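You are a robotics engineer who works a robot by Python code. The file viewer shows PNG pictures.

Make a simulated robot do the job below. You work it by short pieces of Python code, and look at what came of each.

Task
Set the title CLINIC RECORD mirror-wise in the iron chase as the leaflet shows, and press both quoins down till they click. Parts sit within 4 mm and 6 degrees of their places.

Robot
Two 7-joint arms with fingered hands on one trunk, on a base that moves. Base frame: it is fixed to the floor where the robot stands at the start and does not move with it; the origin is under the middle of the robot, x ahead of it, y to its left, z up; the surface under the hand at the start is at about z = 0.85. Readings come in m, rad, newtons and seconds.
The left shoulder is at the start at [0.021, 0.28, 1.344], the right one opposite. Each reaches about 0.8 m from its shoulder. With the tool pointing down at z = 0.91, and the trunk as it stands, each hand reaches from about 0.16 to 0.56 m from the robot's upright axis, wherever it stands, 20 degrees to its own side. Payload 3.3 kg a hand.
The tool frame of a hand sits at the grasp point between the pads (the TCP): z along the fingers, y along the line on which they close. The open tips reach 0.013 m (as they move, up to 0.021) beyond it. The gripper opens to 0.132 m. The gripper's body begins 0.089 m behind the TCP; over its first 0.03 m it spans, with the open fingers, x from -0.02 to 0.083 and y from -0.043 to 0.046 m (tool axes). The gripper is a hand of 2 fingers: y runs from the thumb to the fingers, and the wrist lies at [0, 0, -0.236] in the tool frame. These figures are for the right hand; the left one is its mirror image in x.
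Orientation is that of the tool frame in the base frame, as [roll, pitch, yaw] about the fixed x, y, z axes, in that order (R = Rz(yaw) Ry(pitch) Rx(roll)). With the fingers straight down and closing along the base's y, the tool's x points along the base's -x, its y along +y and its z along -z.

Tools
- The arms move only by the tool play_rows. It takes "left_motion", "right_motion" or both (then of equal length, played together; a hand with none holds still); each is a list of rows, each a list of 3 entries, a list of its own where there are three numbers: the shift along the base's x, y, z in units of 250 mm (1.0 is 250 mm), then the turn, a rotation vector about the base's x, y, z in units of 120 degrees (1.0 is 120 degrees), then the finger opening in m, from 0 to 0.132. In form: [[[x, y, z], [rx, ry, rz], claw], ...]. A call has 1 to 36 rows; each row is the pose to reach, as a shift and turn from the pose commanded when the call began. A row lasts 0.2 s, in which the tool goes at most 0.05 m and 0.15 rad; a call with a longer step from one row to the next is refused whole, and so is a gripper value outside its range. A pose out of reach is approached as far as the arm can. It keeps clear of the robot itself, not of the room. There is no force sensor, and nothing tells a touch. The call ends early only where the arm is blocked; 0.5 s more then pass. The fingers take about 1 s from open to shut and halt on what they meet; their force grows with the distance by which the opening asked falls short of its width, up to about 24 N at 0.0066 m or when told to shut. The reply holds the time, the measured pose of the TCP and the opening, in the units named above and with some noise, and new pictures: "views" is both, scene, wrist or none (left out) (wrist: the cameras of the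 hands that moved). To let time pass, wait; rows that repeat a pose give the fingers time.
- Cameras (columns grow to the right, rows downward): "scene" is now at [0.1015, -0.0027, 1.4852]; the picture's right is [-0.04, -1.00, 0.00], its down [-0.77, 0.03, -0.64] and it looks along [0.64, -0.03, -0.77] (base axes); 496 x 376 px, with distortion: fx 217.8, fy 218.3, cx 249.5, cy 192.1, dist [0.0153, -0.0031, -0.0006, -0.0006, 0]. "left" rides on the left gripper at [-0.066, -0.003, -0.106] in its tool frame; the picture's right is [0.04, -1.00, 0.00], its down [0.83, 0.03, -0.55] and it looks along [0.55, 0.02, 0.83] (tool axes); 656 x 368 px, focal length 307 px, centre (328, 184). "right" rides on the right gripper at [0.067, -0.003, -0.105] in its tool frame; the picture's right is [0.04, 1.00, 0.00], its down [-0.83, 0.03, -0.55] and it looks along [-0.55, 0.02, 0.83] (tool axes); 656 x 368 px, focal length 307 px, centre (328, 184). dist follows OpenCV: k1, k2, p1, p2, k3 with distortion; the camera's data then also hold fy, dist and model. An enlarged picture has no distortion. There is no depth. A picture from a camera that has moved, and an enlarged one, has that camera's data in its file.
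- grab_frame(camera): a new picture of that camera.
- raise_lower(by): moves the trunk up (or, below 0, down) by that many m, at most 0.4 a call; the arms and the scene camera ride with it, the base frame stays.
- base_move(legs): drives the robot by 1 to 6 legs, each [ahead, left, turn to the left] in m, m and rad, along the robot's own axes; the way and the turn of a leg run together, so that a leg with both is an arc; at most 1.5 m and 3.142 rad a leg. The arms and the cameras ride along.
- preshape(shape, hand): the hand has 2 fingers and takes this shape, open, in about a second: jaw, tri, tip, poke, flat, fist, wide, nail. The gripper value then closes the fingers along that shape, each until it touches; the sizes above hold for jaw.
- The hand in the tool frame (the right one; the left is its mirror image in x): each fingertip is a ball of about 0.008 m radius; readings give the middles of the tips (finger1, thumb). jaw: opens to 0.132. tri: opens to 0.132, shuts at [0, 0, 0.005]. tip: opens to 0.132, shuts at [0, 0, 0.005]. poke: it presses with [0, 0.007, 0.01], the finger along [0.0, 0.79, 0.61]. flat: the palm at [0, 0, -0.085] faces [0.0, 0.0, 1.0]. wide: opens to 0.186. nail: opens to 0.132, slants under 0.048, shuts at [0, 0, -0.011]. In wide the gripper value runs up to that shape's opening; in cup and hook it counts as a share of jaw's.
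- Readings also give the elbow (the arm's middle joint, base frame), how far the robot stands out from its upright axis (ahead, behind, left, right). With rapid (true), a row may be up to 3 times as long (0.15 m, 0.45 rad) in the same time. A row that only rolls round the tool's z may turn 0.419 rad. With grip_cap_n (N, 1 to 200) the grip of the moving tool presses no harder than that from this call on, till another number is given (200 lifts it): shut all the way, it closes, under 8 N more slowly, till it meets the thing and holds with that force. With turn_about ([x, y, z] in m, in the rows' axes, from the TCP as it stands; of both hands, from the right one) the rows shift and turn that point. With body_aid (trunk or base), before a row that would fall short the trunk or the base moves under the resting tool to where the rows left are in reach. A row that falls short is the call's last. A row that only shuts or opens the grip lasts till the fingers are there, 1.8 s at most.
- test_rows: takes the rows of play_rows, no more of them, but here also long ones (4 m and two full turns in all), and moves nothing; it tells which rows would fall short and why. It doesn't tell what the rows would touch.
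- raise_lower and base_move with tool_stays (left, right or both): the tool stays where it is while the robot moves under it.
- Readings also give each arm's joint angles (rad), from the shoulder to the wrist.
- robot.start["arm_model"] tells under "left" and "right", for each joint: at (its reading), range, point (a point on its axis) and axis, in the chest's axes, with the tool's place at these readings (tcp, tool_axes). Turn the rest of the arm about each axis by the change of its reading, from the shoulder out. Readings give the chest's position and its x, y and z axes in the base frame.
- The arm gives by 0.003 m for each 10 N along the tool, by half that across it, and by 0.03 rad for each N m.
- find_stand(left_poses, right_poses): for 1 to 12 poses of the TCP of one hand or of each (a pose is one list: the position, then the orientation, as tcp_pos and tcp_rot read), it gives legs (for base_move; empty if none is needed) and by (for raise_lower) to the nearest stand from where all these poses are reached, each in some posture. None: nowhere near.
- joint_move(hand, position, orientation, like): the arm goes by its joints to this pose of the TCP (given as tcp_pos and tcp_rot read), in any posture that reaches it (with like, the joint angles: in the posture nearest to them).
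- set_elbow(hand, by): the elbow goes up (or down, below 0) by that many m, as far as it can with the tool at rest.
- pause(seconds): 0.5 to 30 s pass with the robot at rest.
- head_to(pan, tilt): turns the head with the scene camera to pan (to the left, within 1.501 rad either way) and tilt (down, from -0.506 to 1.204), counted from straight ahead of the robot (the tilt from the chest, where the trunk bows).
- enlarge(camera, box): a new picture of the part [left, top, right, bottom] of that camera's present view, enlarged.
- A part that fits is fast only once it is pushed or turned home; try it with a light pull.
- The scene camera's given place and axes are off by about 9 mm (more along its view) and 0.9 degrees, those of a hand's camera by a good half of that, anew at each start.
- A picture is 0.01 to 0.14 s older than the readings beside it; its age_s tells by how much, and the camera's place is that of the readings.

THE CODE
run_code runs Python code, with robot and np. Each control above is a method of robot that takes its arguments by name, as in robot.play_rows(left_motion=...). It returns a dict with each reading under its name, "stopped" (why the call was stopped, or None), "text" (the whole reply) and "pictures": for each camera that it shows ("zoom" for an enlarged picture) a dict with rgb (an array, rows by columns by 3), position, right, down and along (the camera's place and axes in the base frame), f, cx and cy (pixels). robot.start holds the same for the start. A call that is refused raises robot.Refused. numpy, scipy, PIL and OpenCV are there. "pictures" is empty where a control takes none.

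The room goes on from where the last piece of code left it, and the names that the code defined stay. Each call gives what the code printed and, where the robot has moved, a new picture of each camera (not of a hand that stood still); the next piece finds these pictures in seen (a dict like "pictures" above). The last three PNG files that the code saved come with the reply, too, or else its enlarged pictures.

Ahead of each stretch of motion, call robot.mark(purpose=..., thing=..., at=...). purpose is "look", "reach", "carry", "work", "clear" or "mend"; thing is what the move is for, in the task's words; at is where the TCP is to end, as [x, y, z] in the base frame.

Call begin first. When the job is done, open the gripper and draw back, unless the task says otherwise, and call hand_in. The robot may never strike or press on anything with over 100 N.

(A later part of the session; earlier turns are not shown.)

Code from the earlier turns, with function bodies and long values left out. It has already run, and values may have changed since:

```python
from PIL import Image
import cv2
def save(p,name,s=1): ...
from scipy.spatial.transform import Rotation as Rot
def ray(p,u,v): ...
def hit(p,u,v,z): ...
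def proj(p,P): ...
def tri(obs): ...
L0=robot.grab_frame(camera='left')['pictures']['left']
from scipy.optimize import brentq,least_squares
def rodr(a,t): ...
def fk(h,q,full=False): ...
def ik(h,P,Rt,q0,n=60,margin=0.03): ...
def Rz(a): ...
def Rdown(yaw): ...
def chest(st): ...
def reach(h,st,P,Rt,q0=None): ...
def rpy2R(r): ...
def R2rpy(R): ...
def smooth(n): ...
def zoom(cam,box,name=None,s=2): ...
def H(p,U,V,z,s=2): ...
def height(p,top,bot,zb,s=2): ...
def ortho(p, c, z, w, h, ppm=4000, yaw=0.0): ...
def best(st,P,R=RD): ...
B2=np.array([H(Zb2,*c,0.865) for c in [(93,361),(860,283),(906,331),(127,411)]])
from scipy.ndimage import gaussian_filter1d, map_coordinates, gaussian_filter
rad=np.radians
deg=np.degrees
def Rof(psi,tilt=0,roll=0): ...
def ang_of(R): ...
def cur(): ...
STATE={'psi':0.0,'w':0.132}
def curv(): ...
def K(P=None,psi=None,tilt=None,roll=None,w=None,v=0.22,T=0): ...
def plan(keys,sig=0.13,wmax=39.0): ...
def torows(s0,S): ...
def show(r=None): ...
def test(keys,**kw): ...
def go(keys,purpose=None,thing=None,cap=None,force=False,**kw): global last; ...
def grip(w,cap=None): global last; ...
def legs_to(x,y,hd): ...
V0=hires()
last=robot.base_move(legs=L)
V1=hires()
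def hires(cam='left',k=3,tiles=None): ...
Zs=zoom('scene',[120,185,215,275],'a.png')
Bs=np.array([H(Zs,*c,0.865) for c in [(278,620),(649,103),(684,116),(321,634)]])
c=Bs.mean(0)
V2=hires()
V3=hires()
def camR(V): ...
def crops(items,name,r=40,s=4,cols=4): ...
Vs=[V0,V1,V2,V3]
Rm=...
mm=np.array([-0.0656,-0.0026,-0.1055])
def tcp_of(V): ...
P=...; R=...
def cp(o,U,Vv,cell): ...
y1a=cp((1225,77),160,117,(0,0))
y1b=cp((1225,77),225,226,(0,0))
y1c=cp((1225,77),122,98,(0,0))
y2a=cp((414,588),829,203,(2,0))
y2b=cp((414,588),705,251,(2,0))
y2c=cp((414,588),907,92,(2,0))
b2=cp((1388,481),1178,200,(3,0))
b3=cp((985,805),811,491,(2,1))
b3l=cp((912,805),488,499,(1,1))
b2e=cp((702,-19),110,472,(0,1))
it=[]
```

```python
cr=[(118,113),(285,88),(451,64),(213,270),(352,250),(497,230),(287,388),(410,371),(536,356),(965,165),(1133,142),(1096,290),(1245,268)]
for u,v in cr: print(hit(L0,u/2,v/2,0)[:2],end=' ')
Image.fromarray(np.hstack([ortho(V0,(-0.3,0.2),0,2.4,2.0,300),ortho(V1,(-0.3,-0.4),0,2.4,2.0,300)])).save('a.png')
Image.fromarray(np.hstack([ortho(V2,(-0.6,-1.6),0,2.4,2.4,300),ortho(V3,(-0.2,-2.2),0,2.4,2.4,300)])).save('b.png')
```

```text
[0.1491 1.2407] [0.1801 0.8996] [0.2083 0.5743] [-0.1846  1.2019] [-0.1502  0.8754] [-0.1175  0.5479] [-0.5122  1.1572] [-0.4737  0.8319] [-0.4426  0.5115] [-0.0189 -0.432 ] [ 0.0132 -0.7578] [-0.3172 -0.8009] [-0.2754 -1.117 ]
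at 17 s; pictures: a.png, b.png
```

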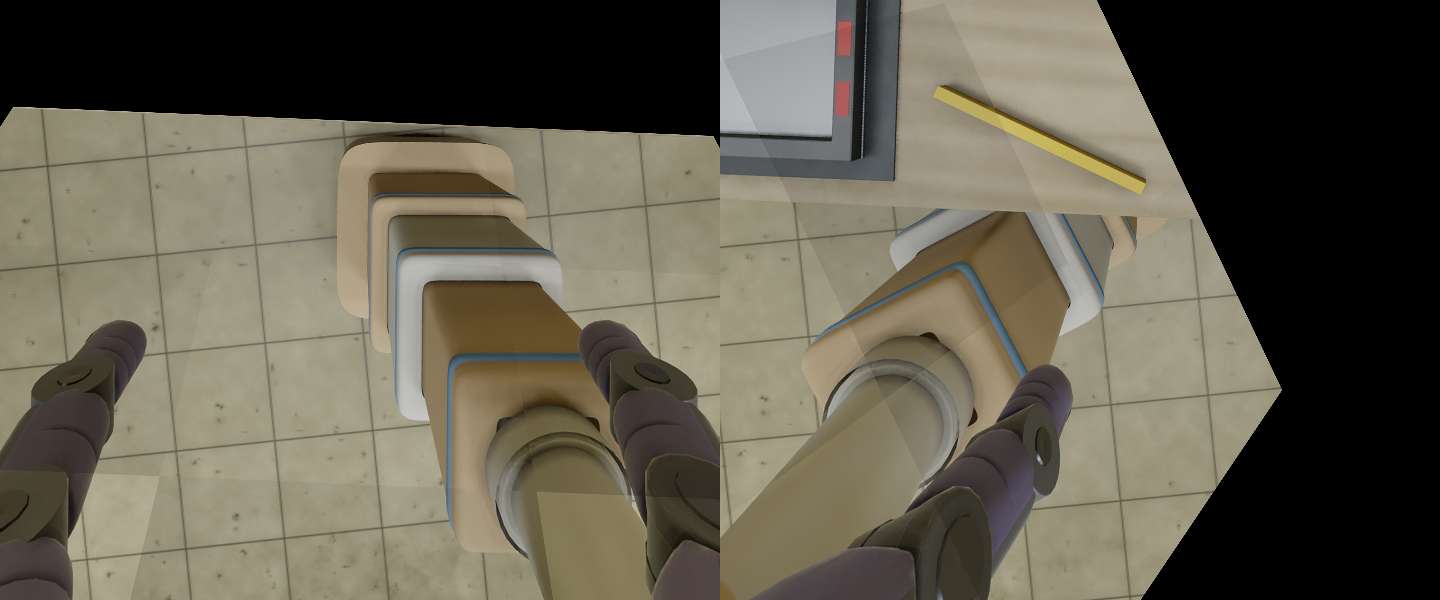

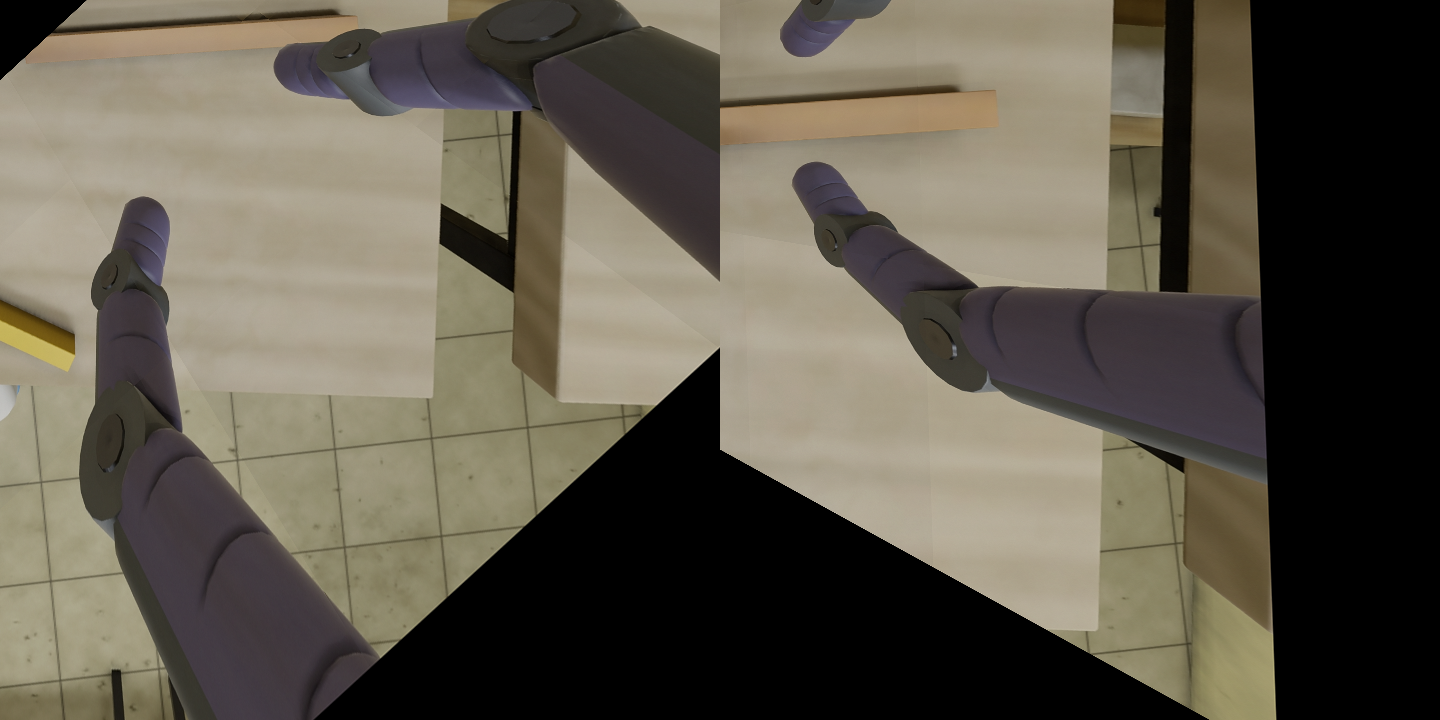

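```python
def corr(V,cal,dv=None):
    R=Rot.from_matrix(camR(V)).as_matrix();p=V['position']+R@cal[:3];R=R@Rot.from_rotvec(cal[3:6]).as_matrix()
    if dv is not None: p=p+dv[:3];R=Rot.from_rotvec(dv[3:6]).as_matrix()@R
    o=dict(V);o.update(position=p,right=R[:,0],down=R[:,1],along=R[:,2],raw=V.get('raw',V));return o
def samp(img,uv): return map_coordinates(img,[uv[...,1]-0.5,uv[...,0]-0.5],order=1,mode='nearest')
def lat(lp,i,j): 
    c_,s_=np.cos(lp[2]),np.sin(lp[2]);i=np.asarray(i,float);j=np.asarray(j,float)
    return np.stack([lp[0]+lp[3]*(c_*i-s_*j),lp[1]+lp[3]*(s_*i+c_*j),0*i],-1)
def floor_obs(V,C,lp,rng_=12):
    rgb=V['rgb'].astype(np.float32);g=gaussian_filter(rgb.mean(2),1.0);A=[];B=[]
    for i in range(-7,4):
        for t in np.arange(-12,5,0.1):
            if abs(t-round(t))>0.09:A.append((i,t));B.append((i,t+0.05))
    for j in range(-12,5):
        for t in np.arange(-7,4,0.1):
            if abs(t-round(t))>0.09:A.append((t,j));B.append((t+0.05,j))
    A=np.array(A);B=np.array(B);PA=lat(lp,*A.T);PB=lat(lp,*B.T)
    ok=((PA-C['position'])@C['along']>0.3)&(np.linalg.norm(PA-C['position'],axis=1)<2.4);A,B,PA,PB=A[ok],B[ok],PA[ok],PB[ok]
    a=proj(C,PA);b=proj(C,PB);h,w=g.shape
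    ok=(a[:,0]>20)&(a[:,0]<w-20)&(a[:,1]>20)&(a[:,1]<h-20);A,B,a,b=A[ok],B[ok],a[ok],b[ok]
    t=(b-a)/np.linalg.norm(b-a,axis=1)[:,None];n=np.c_[-t[:,1],t[:,0]];s=np.arange(-rng_-5,rng_+5.01,0.25)
    pr=np.mean([samp(g,a[:,None]+s[None,:,None]*n[:,None]+k*t[:,None]) for k in (-3,0,3)],0)
    rid=np.minimum(pr[:,:-40],pr[:,40:])-pr[:,20:-20];k=rid.argmax(1);st=rid.max(1);uv=a+s[20:-20][k][:,None]*n
    col=np.stack([samp(rgb[...,c_],uv+7*n) for c_ in range(3)],-1);col2=np.stack([samp(rgb[...,c_],uv-7*n) for c_ in range(3)],-1)
    fl=lambda c_:(c_[:,1]/c_[:,0]>0.955)&(c_[:,2]/c_[:,1]<0.88)&(c_[:,1]>70)
    ok=(st>12)&fl(col)&fl(col2);return A[ok],B[ok],uv[ok]
def lres(C,PA,PB,uv):
    a=proj(C,PA);b=proj(C,PB);t=b-a;t/=np.linalg.norm(t,axis=1)[:,None];return (uv-a)[:,1]*t[:,0]-(uv-a)[:,0]*t[:,1]
PT=[[(1,y1a),(2,y2a)],[(1,y1b),(2,y2b)],[(1,y1c),(2,y2c)],[(2,b2),(3,b3)],[(2,cp((931,931),1124,514,(3,1))),(3,cp((7,900),167,825,(0,2)))],[(2,cp((1067,988),474,895,(1,2))),(3,cp((168,1028),703,941,(2,2)))]]
X0=np.array([tri([(Vs[i],*uv) for i,uv in o])[0] for o in PT])
x=np.r_[np.zeros(6),-0.1502,0.8754,rad(5.9),0.33,np.zeros(24),X0.ravel()]
for it,rg in enumerate([16,10,5,3]):
    FO=[floor_obs(V,corr(V,x[:6],x[10+6*i:16+6*i]),x[6:10],rg) for i,V in enumerate(Vs)]
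    def f(x):
        Cs=[corr(V,x[:6],x[10+6*i:16+6*i]) for i,V in enumerate(Vs)];res=[]
        for C,(A,B,uv) in zip(Cs,FO):
            if len(A):res.append(lres(C,lat(x[6:10],*A.T),lat(x[6:10],*B.T),uv)/1.0)
        X=x[34:].reshape(-1,3)
        for Xk,o in zip(X,PT):
            for i,uv in o:res.append((proj(Cs[i],Xk)[0]-uv)/0.7)
        res.append([(X[0,2]-X[1,2])/1e-4,(X[0,2]-X[3,2])/3e-4,(X[2,2]-X[4,2])/3e-4])
        res.append((x[10:34].reshape(4,6)/np.r_[[5e-4]*3,[8e-4]*3]).ravel());res.append(x[:6]/np.r_[[0.005]*3,[0.01]*3])
        return np.concatenate(res)
    sol=least_squares(f,x,loss='soft_l1',f_scale=1.5,x_scale=1e-3);x=sol.x
    print([len(o[0]) for o in FO],np.median(abs(sol.fun)),x[:3]*1000,deg(x[3:6]),x[6:10])
print(x[10:34].reshape(4,6)*1000);print(x[34:].reshape(-1,3));print(sol.fun[-57:-30].round(1))
cov=np.linalg.inv(sol.jac.T@sol.jac);print(np.sqrt(np.diag(cov))[:6]*1000)
CAL=x[:6].copy();LP=x[6:10].copy()
for V in Vs: print(proj(corr(V,CAL),V['tips']@tcp_of(V)[1].T+tcp_of(V)[0]).round(0))
```

```text
[562, 240, 135, 2] 0.11841421331094348 [-4.3268 -5.4682 -8.3154] [-0.2183  0.7151 -0.0751] [-0.151   0.863   0.1049  0.3297]
[565, 238, 139, 3] 0.09968675050023362 [-4.5617 -5.1097 -8.745 ] [-0.219   0.7094 -0.0521] [-0.151   0.8639  0.1045  0.3298]
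[566, 241, 139, 3] 0.02266474738629832 [-4.5623 -5.1434 -8.7109] [-0.2193  0.7113 -0.0561] [-0.151   0.8638  0.1046  0.3298]
[566, 241, 138, 3] 0.01594074903594644 [-4.5559 -5.1043 -8.7594] [-0.2188  0.7093 -0.052 ] [-0.151   0.8638  0.1045  0.3298]
[[ 0.0464  0.0125  0.1456 -0.6906 -0.5131  0.668 ]
 [ 0.0323 -0.1635 -0.0734 -0.0844 -0.2764 -0.5754]
 [-0.3609  0.1229 -0.3511 -0.1846  0.3218  0.0627]
 [ 0.2611  0.0261  0.2908 -0.3851  0.2419 -0.0877]]
[[ 0.3571 -0.6314  0.8658]
 [ 0.345  -0.626   0.8658]
 [ 0.3568 -0.6312  0.8501]
 [ 0.6088 -0.8399  0.8658]
 [ 0.3054 -0.916   0.8501]
 [ 0.3018 -1.0179  0.8488]]
[-0.   0.2  0.1  0.   0.2 -0.2 -0.1 -0.2  0.1 -0.1 -0.1 -0.1 -0.3  0.2  0.3  0.   0.2 -0.2 -0.1  0.  -0.1  0.   0.   0.  -0.   0.1  0. ]
[0.5554 1.1111 1.4504 0.5181 0.7529 0.9931]
[[ 509.  562.]
 [1511.  525.]]
[[ 509.  562.]
 [1511.  525.]]
[[ 752.  550.]
 [1258.  535.]]
[[ 818.  547.]
 [1195.  538.]]
at 17 s; pictures: none, as the robot has not moved
```

```python
SG=np.array([[a,b,c_] for a in(-1,1) for b in(-1,1) for c_ in(0,1)],float)*[0.5,0.5,1]
EDG=[(i,j) for i in range(8) for j in range(i+1,8) if (SG[i]!=SG[j]).sum()==1]
PN=['x','y','z','yaw','L','W','H','pitch','roll']
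def Box(x,y,z,yaw,L,W,Hh,pitch=0,roll=0): return np.array([x,y,z,yaw,L,W,Hh,pitch,roll],float)  # z = top face height at centre
def bR(b): return Rot.from_euler('ZYX',[b[3],b[7],b[8]],degrees=True).as_matrix()
def bpts(b,U): return b[:3]+((np.atleast_2d(U)-[0,0,1])*b[4:7])@bR(b).T
def vis_edges(b,C,top_only=False):
    o=bR(b).T@(C['position']-b[:3])/b[4:7]+[0,0,1];E=[]
    for i,j in EDG:
        if top_only and not(SG[i,2]==1 and SG[j,2]==1):continue
        for a in range(3):
            if SG[i,a]==SG[j,a] and ((o[a]>SG[i,a]) if SG[i,a]>0 else (o[a]<SG[i,a])): E.append((i,j));break
    return E
def prep(C):
    raw=C.get('raw',C)
    if 'sm' not in raw:
        f=raw['rgb'].astype(np.float32);raw['sm']=[gaussian_filter(f[...,c_],0.8) for c_ in range(3)]
    return raw['sm']
def fingermask(C):
    raw=C.get('raw',C)
    if 'fm' not in raw:
        f=cv2.GaussianBlur(raw['rgb'].astype(np.float32),(0,0),1.5);R_,G_,B_=f[...,0],f[...,1],f[...,2]
        m=((B_>G_*1.06)&(R_>G_*0.97)&(G_<150)).astype(np.uint8);m=cv2.morphologyEx(m,cv2.MORPH_OPEN,np.ones((7,7),np.uint8))
        raw['fm']=cv2.dilate(m,np.ones((15,15),np.uint8))
    return raw['fm']
def occluded(C,P,occ):
    bad=np.zeros(len(P),bool)
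    for b in occ:
        R=bR(b);o=(R.T@(C['position']-b[:3])/b[4:7]+[0,0,0.5]);d=((P-b[:3])@R/b[4:7]+[0,0,0.5])-o
        e=0.5+0.0007/b[4:7];t1=(-e-o)/(d+1e-12);t2=(e-o)/(d+1e-12);tn=np.minimum(t1,t2).max(1);tf=np.maximum(t1,t2).min(1)
        bad|=(tn<tf)&(tn<0.998)
    return bad
def edge_obs(b,C,rg,E,step=6,thr=2.0,occ=()):
    sm=prep(C);h,w=sm[0].shape;fm=fingermask(C);UA=[];UB=[];UV=[]
    for i,j in E:
        t=np.linspace(0,1,200);P=bpts(b,SG[i]+t[:,None]*(SG[j]-SG[i]));ok=(P-C['position'])@C['along']>0.03
        if ok.sum()<2:continue
        t=t[ok];a=proj(C,P[ok]);s=np.r_[0,np.cumsum(np.linalg.norm(np.diff(a,axis=0),axis=1))]
        if s[-1]<16:continue
        t=np.interp(np.arange(7,s[-1]-6,step),s,t);U=SG[i]+t[:,None]*(SG[j]-SG[i]);U2=U+0.02*(SG[j]-SG[i]);Pw=bpts(b,U);a=proj(C,Pw);a2=proj(C,bpts(b,U2))
        ok=(a[:,0]>4)&(a[:,0]<w-4)&(a[:,1]>4)&(a[:,1]<h-4)&~occluded(C,Pw,occ);U,U2,a,a2=U[ok],U2[ok],a[ok],a2[ok]
        if not len(U):continue
        tt=(a2-a)/np.linalg.norm(a2-a,axis=1)[:,None];n=np.c_[-tt[:,1],tt[:,0]];s=np.arange(-rg-1,rg+1.01,0.25)
        pr=np.array([np.mean([samp(c_,a[:,None]+s[None,:,None]*n[:,None]+k*tt[:,None]) for k in(-2,0,2)],0) for c_ in sm])
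        g=np.sqrt(((pr[:,:,8:]-pr[:,:,:-8])**2).mean(0))/2;sc=s[4:-4];k=(g*np.exp(-0.5*(sc/(rg*0.9))**2)).argmax(1)
        for _ in range(6):
            ar=np.arange(len(k));kp=np.minimum(k+1,len(sc)-1);km=np.maximum(k-1,0);k=np.where(g[ar,kp]>g[ar,k],kp,np.where(g[ar,km]>g[ar,k],km,k))
        uv=a+sc[k][:,None]*n;ui=np.clip(uv.astype(int),0,[w-1,h-1])
        ok=(g[np.arange(len(k)),k]>thr)&(k>0)&(k<len(sc)-1)&(fm[ui[:,1],ui[:,0]]==0)
        UA.append(U[ok]);UB.append(U2[ok]);UV.append(uv[ok])
    if not UA:return np.zeros((0,3)),np.zeros((0,3)),np.zeros((0,2))
    return np.vstack(UA),np.vstack(UB),np.vstack(UV)
def fitbox(b,Cs,free='x y yaw',rgs=(14,8,4,3),top_only=False,edges=None,occ=(),thr=2.0,quiet=False):
    b=b.copy();idx=[PN.index(n) for n in free.split()];sc=np.array([1e-3,1e-3,1e-3,1,1e-3,1e-3,1e-3,1,1])[idx];b0=b.copy()
    for rg in rgs:
        O=[edge_obs(b,C,rg,edges or vis_edges(b,C,top_only),occ=occ,thr=thr) for C in Cs]
        def f(p):
            bb=b.copy();bb[idx]=b[idx]+p*sc
            return np.concatenate([lres(C,bpts(bb,A),bpts(bb,B),uv) for C,(A,B,uv) in zip(Cs,O) if len(A)]+[(bb[idx]-b0[idx])/sc*0.05])
        s=least_squares(f,np.zeros(len(idx)),loss='cauchy',f_scale=max(0.7,rg/5));b[idx]+=s.x*sc
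    if not quiet:print('fit',(b[:3]*1000).round(1),'yaw %.2f'%b[3],(b[4:7]*1000).round(1),'pr',b[7:].round(2),'n',len(s.fun),'inl %.2f'%np.mean(abs(s.fun)<1),'med %.2f'%np.median(abs(s.fun)))
    return b
def overlay(C,boxes,name,crop=None,s=None,top_only=False,pts=()):
    im=C['rgb'].astype(np.uint8)
    if crop is None: crop=(0,0,im.shape[1],im.shape[0])
    elif crop=='auto':
        a=proj(C,bpts(boxes[0],SG));lo=np.maximum(a.min(0)-110,0);hi=np.minimum(a.max(0)+110,im.shape[1::-1]);crop=(*lo,*hi)
    x0,y0,x1,y1=[int(v) for v in crop];s=s or min(1300/(x1-x0),900/(y1-y0))
    im=cv2.resize(im[y0:y1,x0:x1],None,fx=s,fy=s,interpolation=cv2.INTER_CUBIC).copy()
    cols=[(0,255,0),(255,0,255),(0,255,255),(255,255,0),(255,80,0)]
    for n,b in enumerate(boxes):
        for i,j in vis_edges(b,C,top_only):
            P=bpts(b,SG[i]+np.linspace(0,1,max(8,int(np.linalg.norm((SG[j]-SG[i])*b[4:7])/0.002)))[:,None]*(SG[j]-SG[i]));P=P[(P-C['position'])@C['along']>0.02]
            if len(P):
                for u,v in (proj(C,P)-[x0,y0])*s-0.5:
                    if abs(u)<5000 and abs(v)<5000:cv2.circle(im,(int(u*16),int(v*16)),18,cols[n%5],-1,cv2.LINE_AA,4)
    for P in pts:
        u,v=(proj(C,P)[0]-[x0,y0])*s;cv2.drawMarker(im,(int(u),int(v)),(255,0,0),cv2.MARKER_CROSS,14,1)
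    Image.fromarray(im).save(name)
dvs=x[10:34].reshape(4,6);C1,C2,C3=[corr(V,CAL,dvs[i+1]) for i,V in enumerate([V1,V2,V3])]
pa=hit(C3,*b3,0.8658);pb=hit(C3,*b3l,0.8658);pe=hit(C2,*b2e,0.8658);print(pa,pb,pe,np.linalg.norm(pa-pb),np.linalg.norm(pe-pb))
cc=(pa+pe)/2
bar=Box(cc[0],cc[1],0.8658,deg(np.arctan2(*(pe-pb)[1::-1])),np.linalg.norm(pe-pb),0.0192,0.0157)
bar=fitbox(bar,[C2,C3],'x y z yaw L W',rgs=(5,3),top_only=True);overlay(C2,[bar],'a.png')
yel=Box(0.405,-0.516,0.8658,66,0.249,0.013,0.0157)
yc=[hit(C1,*y1a,0.8658),hit(C1,*y1b,0.8658),hit(C1,*cp((800,414),438,152,(1,0)),0.8658),hit(C1,*cp((800,414),511,221,(1,0)),0.8658)];print(yc)
yel[:2]=np.mean(yc,0)[:2];yel[3]=deg(np.arctan2(*(yc[2]-yc[0])[1::-1]))
yel=fitbox(yel,[C1,C2],'x y z yaw L W H',rgs=(5,3))
```

```text
[ 0.6087 -0.8398  0.8658] [ 0.5893 -0.8412  0.8658] [ 0.5722 -0.5933  0.8658] 0.0194362387939129 0.24851952683984185
fit [ 590.  -717.1  864.7] yaw 94.14 [250.4  19.4  15.7] pr [0. 0.] n 558 inl 0.87 med 0.39
[array([ 0.3571, -0.6315,  0.8658]), array([ 0.345 , -0.6259,  0.8658]), array([ 0.4616, -0.406 ,  0.8658]), array([ 0.4498, -0.4008,  0.8658])]
fit [ 403.4 -516.   865.8] yaw 65.05 [248.4  13.3  15.3] pr [0. 0.] n 622 inl 1.00 med 0.01
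at 17 s; pictures: a.png
```

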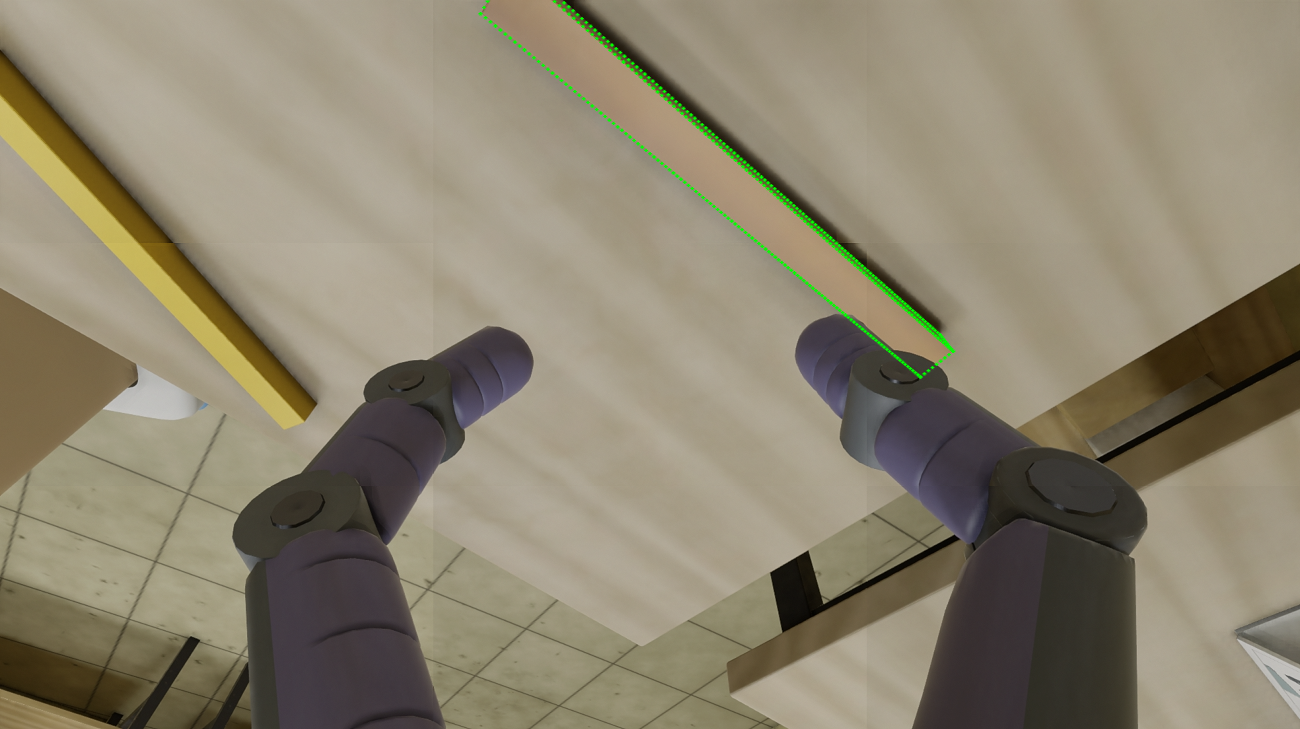

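```python
CAMP={}
def cur():
    if CAMP.get('id') is not last:
        CAMP['id']=last;CAMP['p']=robot.grab_frame(camera='left')['pictures']['left']
    return tcp_of(CAMP['p'])
ZT=0.8501
go([K([0.5899,-0.7168,0.89],psi=94.1,w=0.034,v=0.12),K([0.5899,-0.7168,ZT+0.013+0.0045],v=0.06)],'reach','wooden bar')
V4=hires();C4=corr(V4,CAL)
bar[[2,4,5,6]]=0.8655,0.2485,0.0194,0.0154
print(fitbox(bar,[C4],'x y yaw',top_only=True));fitbox(bar,[C4],'x y z yaw',top_only=True)
overlay(C4,[bar],'a.png')
```

```text
5 rows: every row is in reach
t 18.9 P [ 0.5896 -0.7149  0.8683] ang [93.88  0.09  0.11] width 0.0349 q [ 1.33  0.1  -2.06  0.6  -1.06  0.26  0.21] stopped None
  off target [-0.25  1.9   0.71] [-0.22  0.12 -0.06]
fit [ 589.5 -717.3  865.5] yaw 94.13 [248.5  19.4  15.4] pr [0. 0.] n 354 inl 0.87 med 0.26
[ 0.5895 -0.7173  0.8655 94.1291  0.2485  0.0194  0.0154  0.      0.    ]
fit [ 589.4 -716.5  866. ] yaw 94.12 [248.5  19.4  15.4] pr [0. 0.] n 355 inl 0.95 med 0.26
at 19 s; pictures: scene, left, a.png
```

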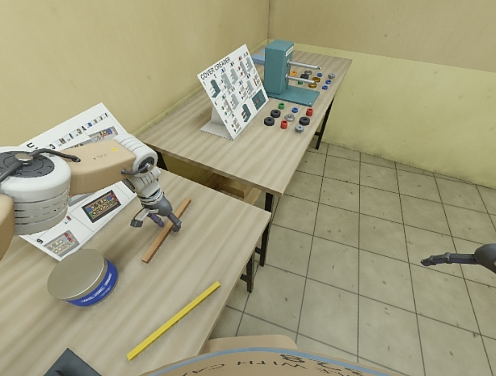

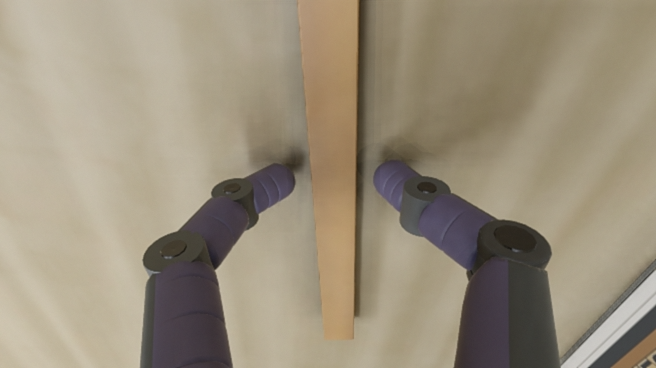

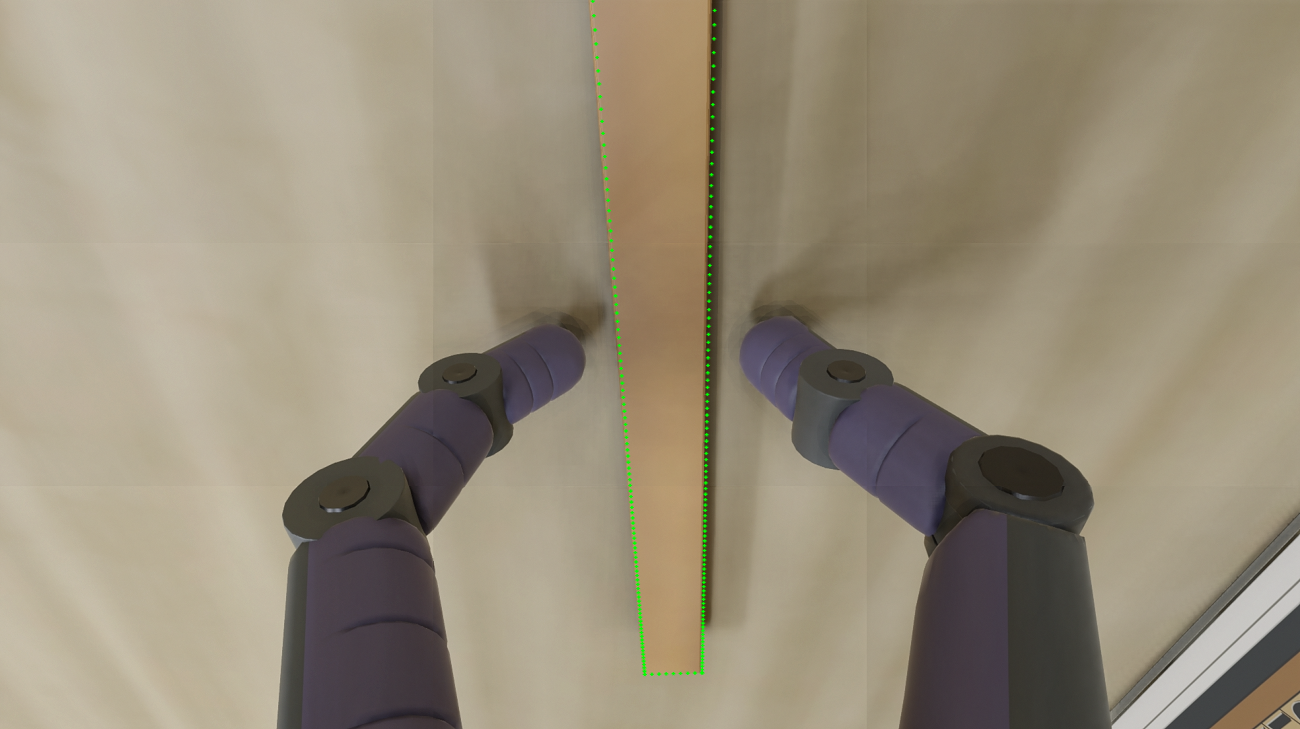

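```python
def close(d=(0,0,0),cap=10,thing=None):
    global last
    d=[float(v)/0.25 for v in d];rows=[[d,[0,0,0],0.0]]
    if np.linalg.norm(d)>0: rows=[[d,[0,0,0],float(STATE['w'])]]+rows
    last=robot.play_rows(left_motion=rows,grip_cap_n=cap);STATE['w']=0.0;show();print('  tips',last['left_fingertips'])
close((0,-0.0015,-0.0008),cap=12)
P,_=cur()
go([K(P+[0,0,0.03],v=0.08),K([0.48,-0.645,0.96],psi=89)],'carry','wooden bar')
V5=hires();C5=corr(V5,CAL);save(V5,'a.png',0.6)
```

```text
t 20.2 P [ 0.5894 -0.7172  0.8669] ang [93.92  0.08  0.09] width 0.0148 q [ 1.32  0.08 -2.08  0.56 -1.05  0.28  0.2 ] stopped None
  tips [[-0.0004, 0.016, 0.0048], [0.0001, -0.0148, 0.0052]]
7 rows: every row is in reach
t 22.6 P [ 0.4809 -0.6445  0.9604] ang [89.18  0.08 -0.13] width 0.0157 q [ 1.55  0.35 -1.87  1.68 -1.26 -0.06  0.83] stopped None
  off target [0.91 0.49 0.39] [ 0.18  0.   -0.22]
at 23 s; pictures: scene, left, a.png
```

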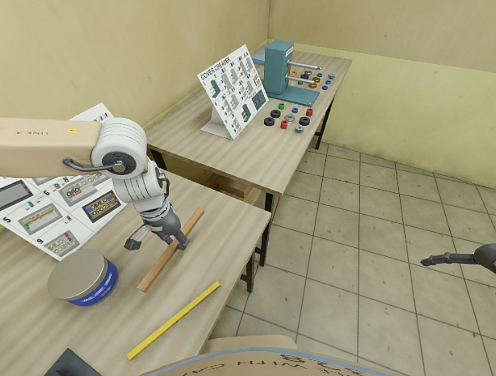

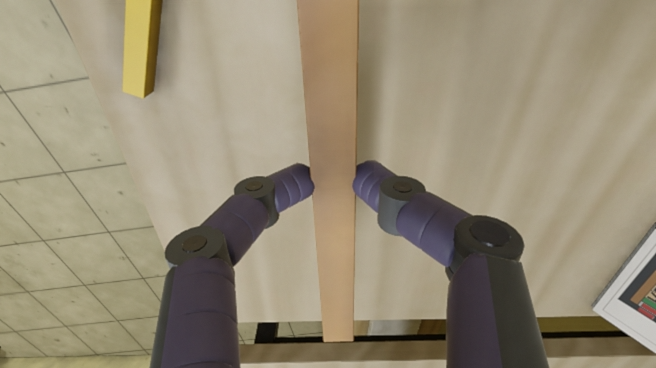

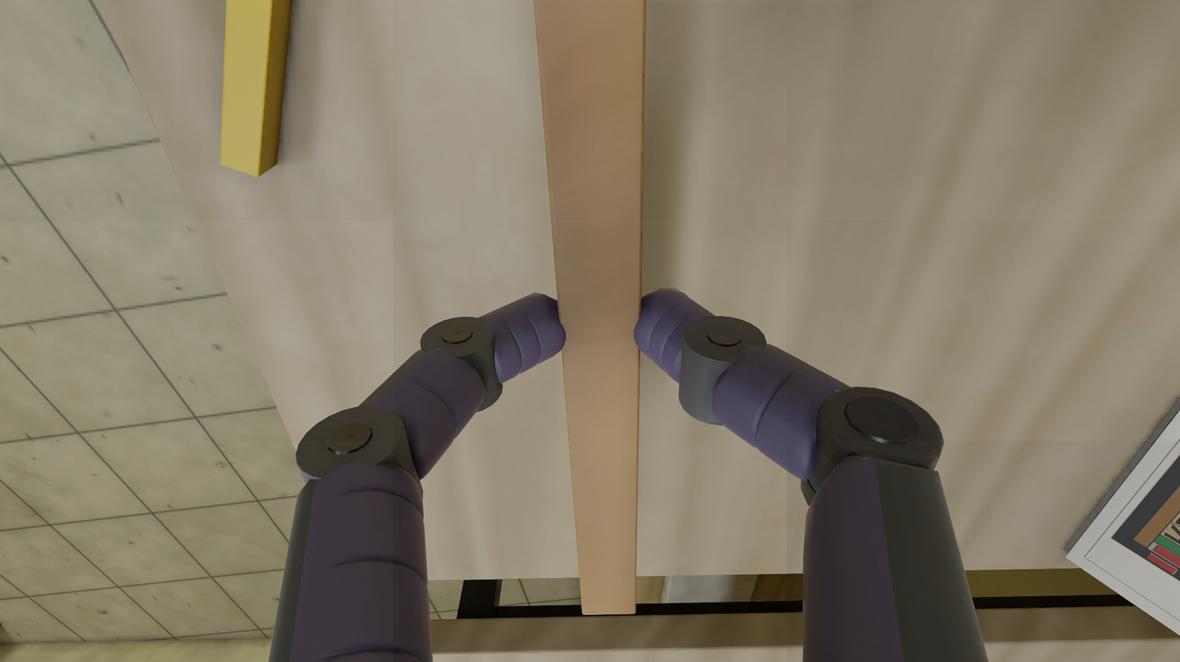

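```python
print([hit(C1,u/.7,v/.7,ZT) for u,v in [(1005,0),(808,288),(475,770)]])
def held(b,Vfrom,Vto):
    P0,R0_=tcp_of(Vfrom.get('raw',Vfrom));P1,R1_=tcp_of(Vto.get('raw',Vto));o=b.copy()
    o[:3]=P1+R1_@R0_.T@(b[:3]-P0);a=Rot.from_matrix(R1_@R0_.T@bR(b)).as_euler('ZYX',degrees=True);o[3],o[7],o[8]=a;return o
bar[:4]=0.5894,-0.7172,0.8670,94.12
hb=fitbox(held(bar,V4,V5),[C5],'x y z yaw pitch',top_only=True);print(hb[:3]-cur()[0])
bx,by,bh=last['robot x, y, heading'];d=Rz(-bh)[:2,:2]@np.array([0.178-bx,0.082-by])
robot.mark(purpose='carry',thing='wooden bar',at=[0.506,-0.165,0.96])
last=robot.base_move(legs=[[float(d[0]),float(d[1]),0]]);print(last['text'])
V6=hires();C6=corr(V6,CAL);save(V6,'a.png',0.66)
```

```text
[array([ 0.313 , -0.6933,  0.8501]), array([ 0.3198, -0.4903,  0.8501]), array([0.3499, 0.2936, 0.8501])]
fit [ 480.4 -642.6  960.2] yaw 89.36 [248.5  19.4  15.4] pr [ 0.35 -0.25] n 324 inl 0.98 med 0.24
[-0.0005  0.0019 -0.0002]
clock: 26.1
left_tcp_pos: [0.509, -0.161, 0.9595]
left_tcp_rot: [-3.141, 0.0, -1.575]
left_width: 0.0157
left_shape: jaw
left_fingertips: [[0.0003, 0.0147, 0.0051], [0.0004, -0.0152, 0.0037]]
left_joint angles: [1.55, 0.351, -1.873, 1.677, -1.264, -0.059, 0.824]
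left_elbow: [0.6331, -0.0139, 1.3293]
right_tcp_pos: [-0.1432, -0.3443, 0.9811]
right_tcp_rot: [-3.14, -0.002, 1.194]
right_width: 0.1319
right_shape: jaw
right_fingertips: [[0.0003, 0.0739, 0.0048], [-0.0004, -0.073, 0.0044]]
right_joint angles: [1.927, 1.559, -2.194, 2.117, -1.337, -0.138, 1.412]
right_elbow: [-0.3015, -0.2283, 1.3391]
trunk travel left (down, up): [-0.626, 0.135]
robot x, y, heading: [0.1783, 0.085, -1.073]
stands out: [0.425, 0.293, 0.418, 0.636]
chest position: [0.1784, 0.0792, 1.345]
chest axes: [[0.4747, -0.8801, -0.0063], [0.8801, 0.4747, 0.0015], [0.0016, -0.0063, 1.0]]
head pan, tilt: [-0.044, 0.871]
at 26 s; pictures: scene, right, left, a.png
```

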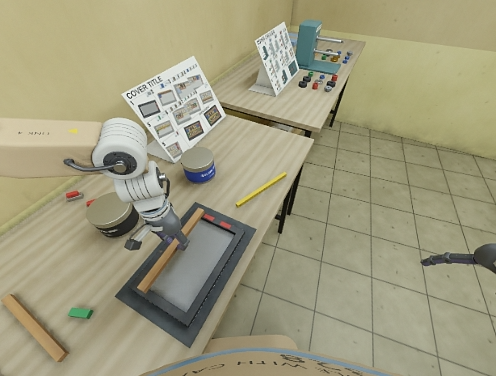

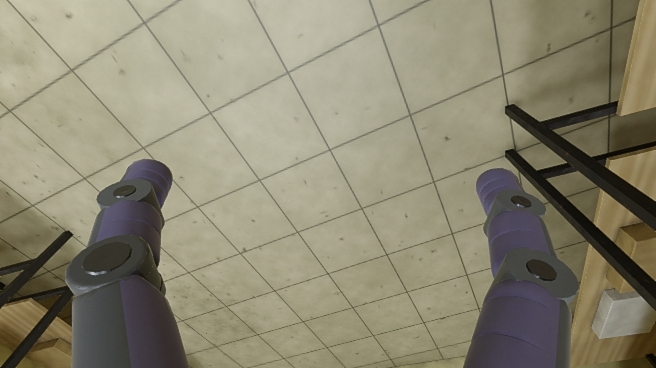

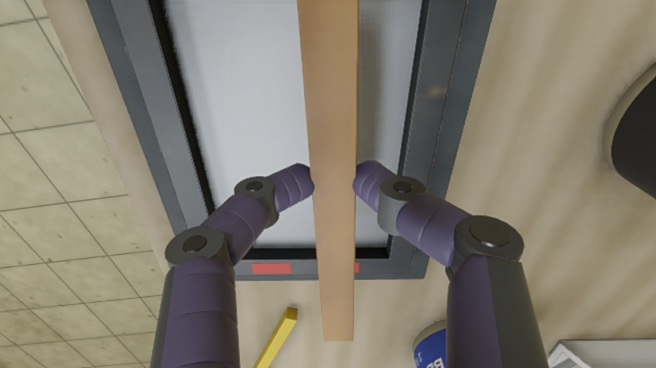

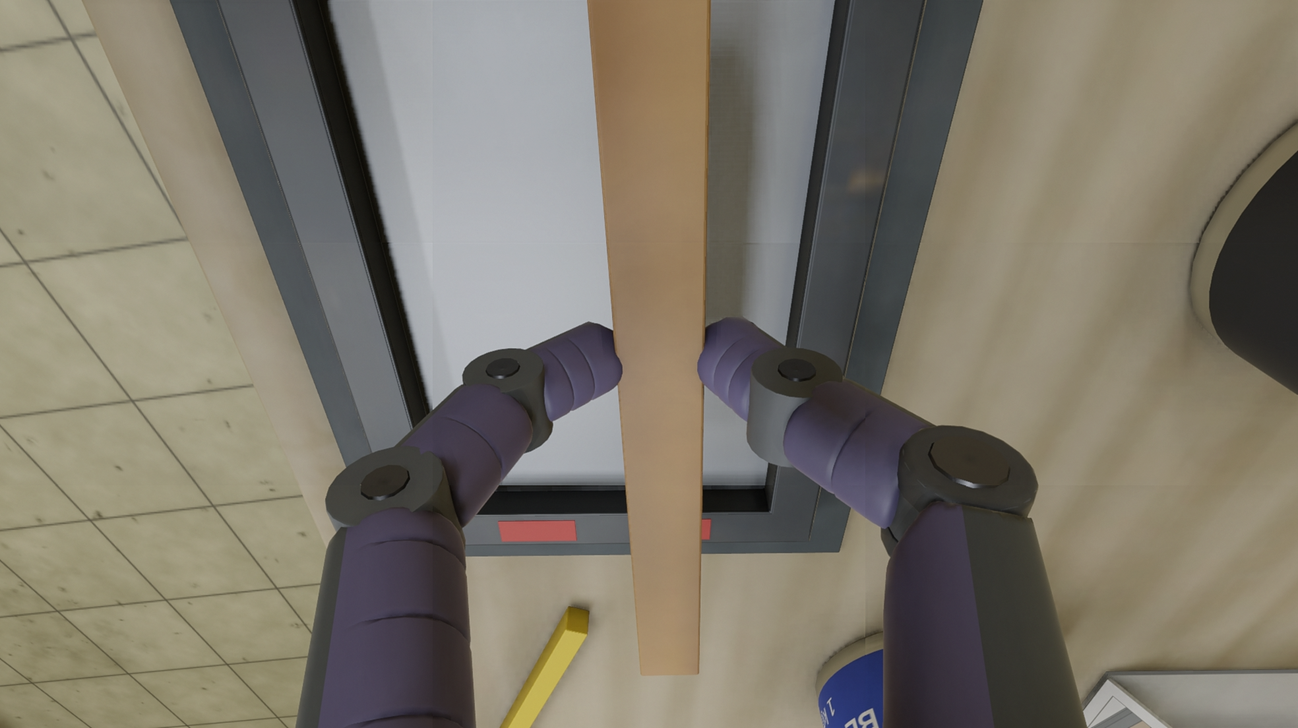

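```python
fitbox(yel,[C6],'x y',rgs=(8,4,3))
for uv in [(600,455),(501,624),(412,383)]: print(hit(C1,uv[0]/.7,uv[1]/.7,0.869))
for uv in [(770,512),(290,0),(852,0),(495,515)]: print(hit(C6,uv[0]/.66,uv[1]/.66,0.869))
p6=hit(C6,770/.66,512/.66,0.869);print(tri([(C6,770/.66,512/.66),(C1,412/.7,383/.7)]))
crops([(C6,770/.66,500/.66),(C6,310/.66,40/.66),(C6,840/.66,40/.66),(C6,560/.66,500/.66),(C1,600/.7,455/.7),(C1,501/.7,620/.7),(C1,412/.7,383/.7),(C1,632/.7,440/.7)],'a.png')
Zs6=zoom('scene',[110,195,270,345],'b.png',2)
```

```text
fit [ 402.3 -516.7  865.8] yaw 65.05 [248.4  13.3  15.3] pr [0. 0.] n 105 inl 0.98 med 0.25
[ 0.4026 -0.2946  0.869 ]
[ 0.4117 -0.0457  0.869 ]
[ 0.557  -0.2996  0.869 ]
[ 0.5569 -0.3061  0.869 ]
[ 0.4053 -0.0908  0.869 ]
[ 0.5645 -0.0964  0.869 ]
[ 0.4261 -0.3019  0.869 ]
(array([ 0.5562, -0.3024,  0.8724]), [np.float64(0.00016174264890131792), np.float64(0.0001617426489016617)])
at 26 s; pictures: a.png, b.png
```

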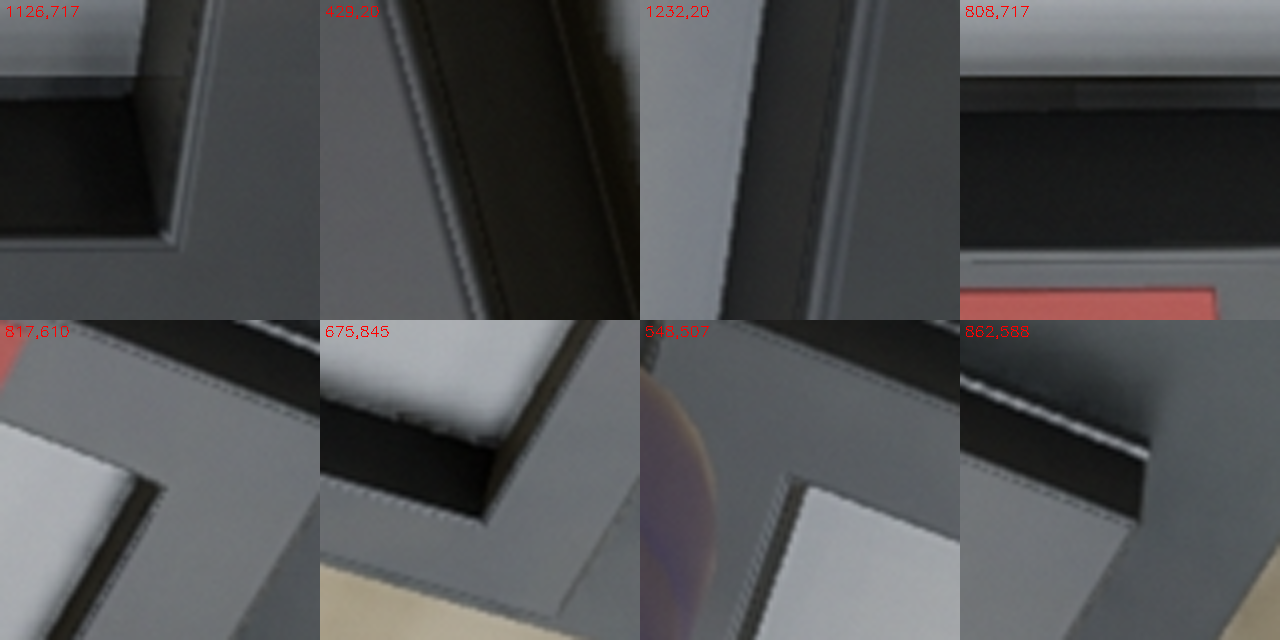

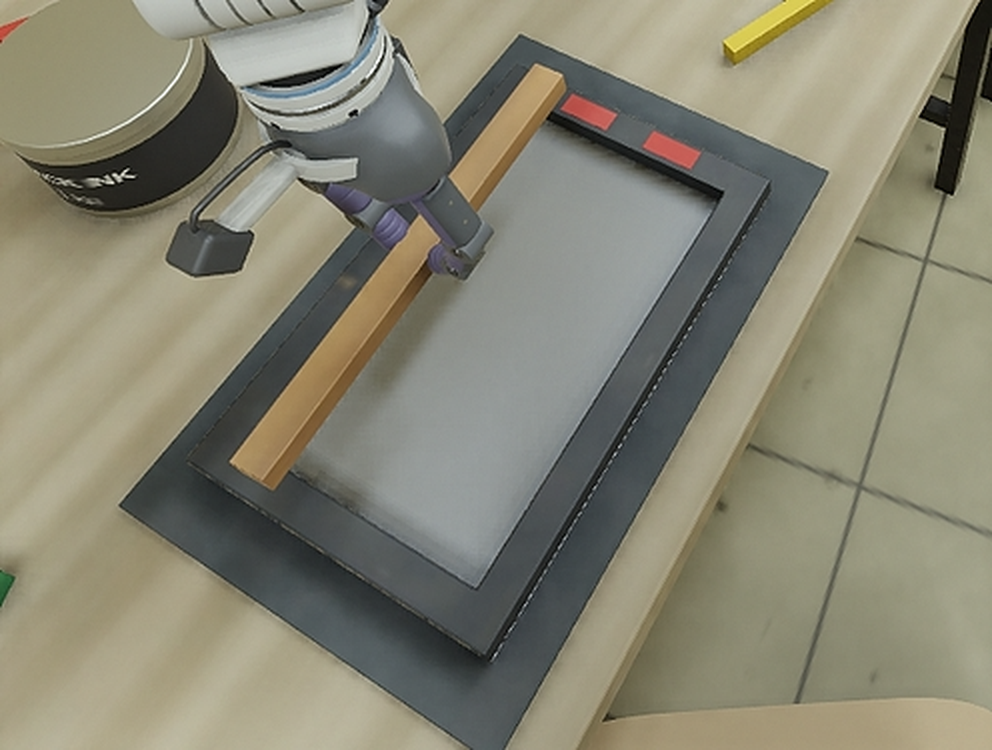

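```python
ch=Box(0.4835,-0.173,0.8725,88,0.251,0.155,0.016)
hb6=held(hb,V5,V6)
ch=fitbox(ch,[C1,C6],'x y z yaw L W',rgs=(10,6,4,3),top_only=True,occ=[hb6])
print(tri([(C6,1166.75,775.75),(C1,586.25,546.5)]))
print('floor',ch[2]-height(C6,(1166.75,775.75),(1159.25,740.75),0.857,1),height(C6,(1166.75,775.75),(1159.25,740.75),0.857,1),height(C1,(716.5,895.25),(719.25,876.75),0.857,1))
for z_ in (0.854,0.856,0.858): print(z_,hit(C6,1159.25,740.75,z_),hit(C1,719.25,876.75,z_),hit(C6,1232+122/4,20,z_))
print(bpts(ch,SG[1::2]))
overlay(C6,[ch],'a.png',top_only=True);overlay(C1,[ch],'b.png',crop='auto',top_only=True)
# red marks as a height check
crops([(C6,499/.66,530/.66),(C6,577/.66,530/.66),(C1,531/.7,420/.7),(C1,573/.7,433/.7)],'c.png')
```

```text
fit [ 482.8 -174.4  872.8] yaw 88.12 [250.3 155.4  16. ] pr [0. 0.] n 409 inl 0.83 med 0.03
(array([ 0.5568, -0.3024,  0.8724]), [np.float64(0.0007318997430609921), np.float64(0.000731899743060981)])
floor 0.8578832406008391 0.014893591970311482 0.015006347696830513
0.854 [ 0.5571 -0.3059  0.854 ] [ 0.4114 -0.0417  0.854 ] [ 0.5637 -0.1007  0.854 ]
0.856 [ 0.5567 -0.3039  0.856 ] [ 0.4118 -0.0445  0.856 ] [ 0.5632 -0.1005  0.856 ]
0.858 [ 0.5562 -0.3018  0.858 ] [ 0.4122 -0.0473  0.858 ] [ 0.5626 -0.1004  0.858 ]
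[[ 0.5564 -0.3021  0.8728]
 [ 0.4011 -0.297   0.8728]
 [ 0.5646 -0.0519  0.8728]
 [ 0.4092 -0.0468  0.8728]]
at 26 s; pictures: a.png, b.png, c.png
```

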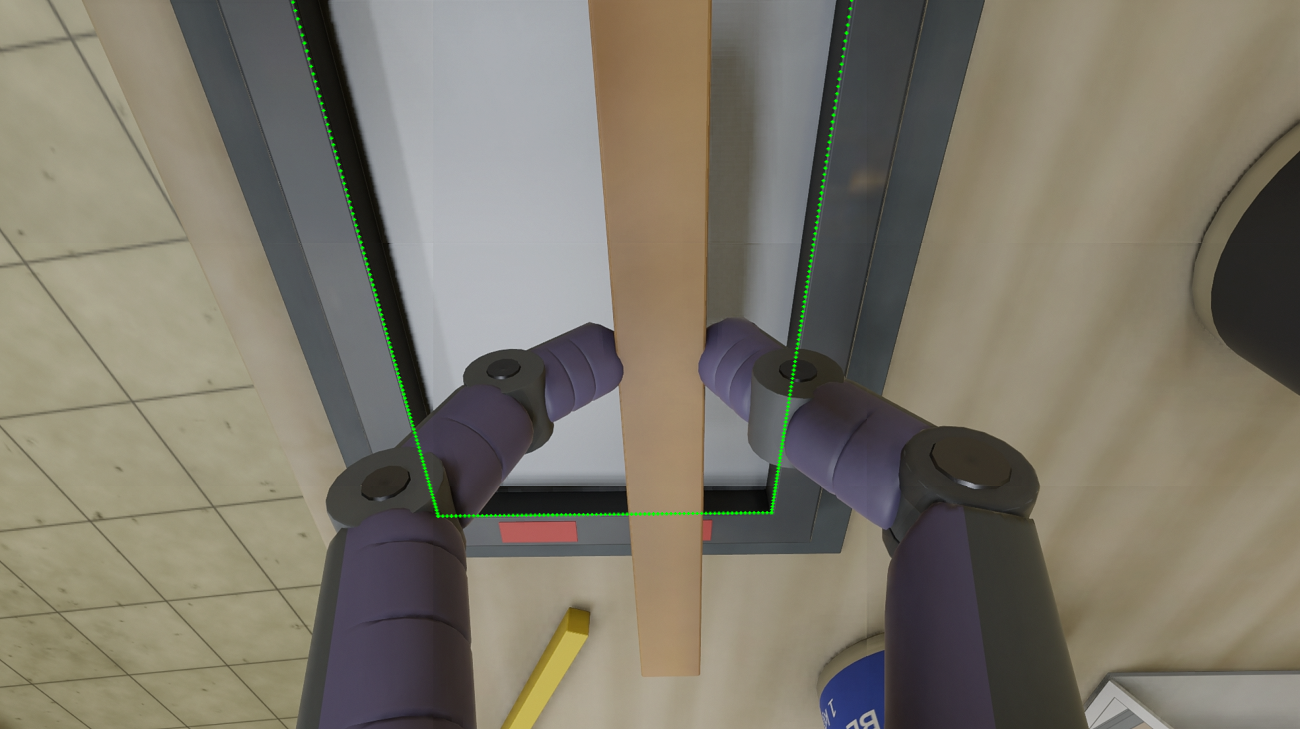

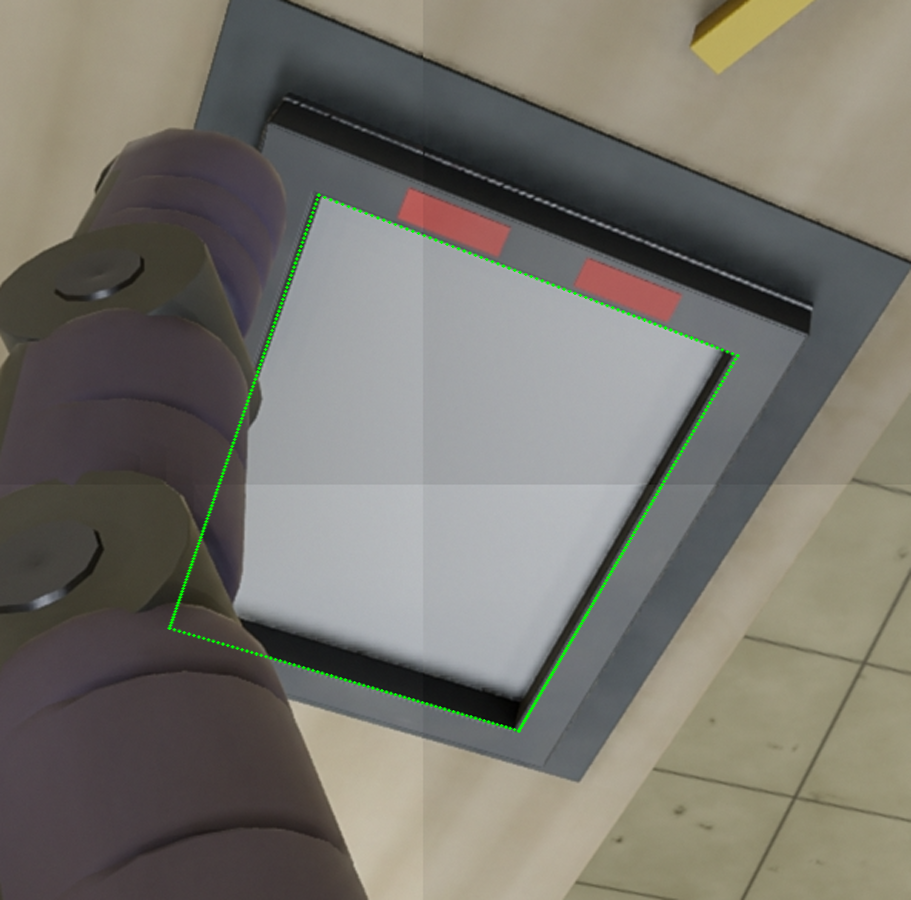

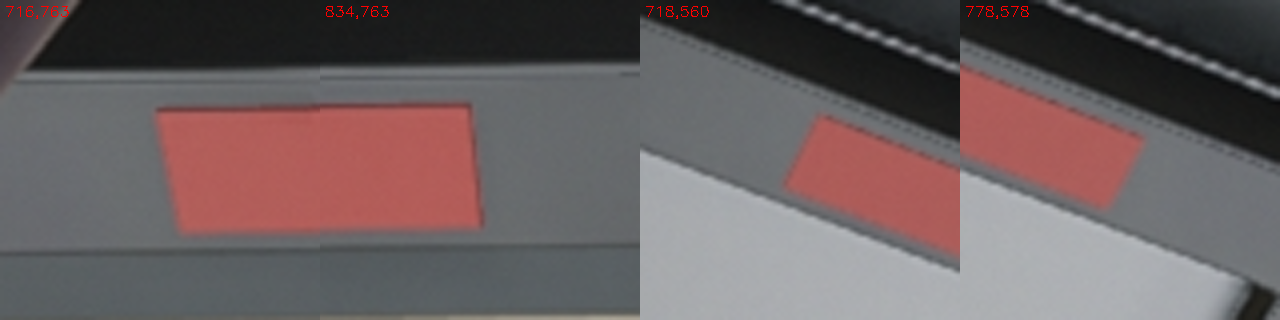

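```python
ZR=0.8728;ZF=0.8574
def cframe(ch):
    a=rad(ch[3]);ev=-np.array([np.cos(a),np.sin(a),0]);eu=np.array([-np.sin(a),np.cos(a),0])
    o=ch[:3]-ev*ch[4]/2-eu*ch[5]/2;o[2]=0;return o,eu,ev
def cw(u,v,z,c_=None):
    o,eu,ev=cframe(ch if c_ is None else c_);return o+eu*u/1000+ev*v/1000+[0,0,z]
def cl(P,c_=None):
    o,eu,ev=cframe(ch if c_ is None else c_);P=np.atleast_2d(P);return np.stack([(P-o)@eu,(P-o)@ev,P[:,2]-ZF],-1).squeeze()*1000
print(cw(0,0,ZR),cw(155,250,ZR))
hb6=fitbox(hb6,[C6],'x y z yaw pitch',top_only=True,rgs=(4,3));P,R=cur();print(hb6[:3]-P,hb6[3]-curv()[3])
T=cw(10.9,125.1,0.8945)+[0.0004,-0.0005,0]
go([K(T+[0,0,0.02],psi=ch[3]-(hb6[3]-curv()[3]),v=0.12),K(T,v=0.06)],'carry','wooden bar')
V7=hires();C7=corr(V7,CAL);save(V7,'a.png',0.66)
Zs7=zoom('scene',[130,195,280,345],'b.png',2)
```

```text
[ 0.5646 -0.0519  0.8728] [ 0.4015 -0.2967  0.8728]
fit [ 505.9 -156.6  959.4] yaw 90.08 [248.5  19.4  15.4] pr [ 0.78 -0.24] n 319 inl 0.86 med 0.25
[-0.0005  0.0027 -0.0009] 0.19946373763919212
6 rows: every row is in reach
t 27.7 P [ 0.5501 -0.1757  0.8951] ang [88.02 -0.11 -0.1 ] width 0.0157 q [ 1.43  0.33 -1.96  1.36 -1.11 -0.05  0.52] stopped None
  off target [0.16 1.4  0.56] [ 0.1  -0.17  0.02]
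at 28 s; pictures: scene, left, a.png, b.png
```

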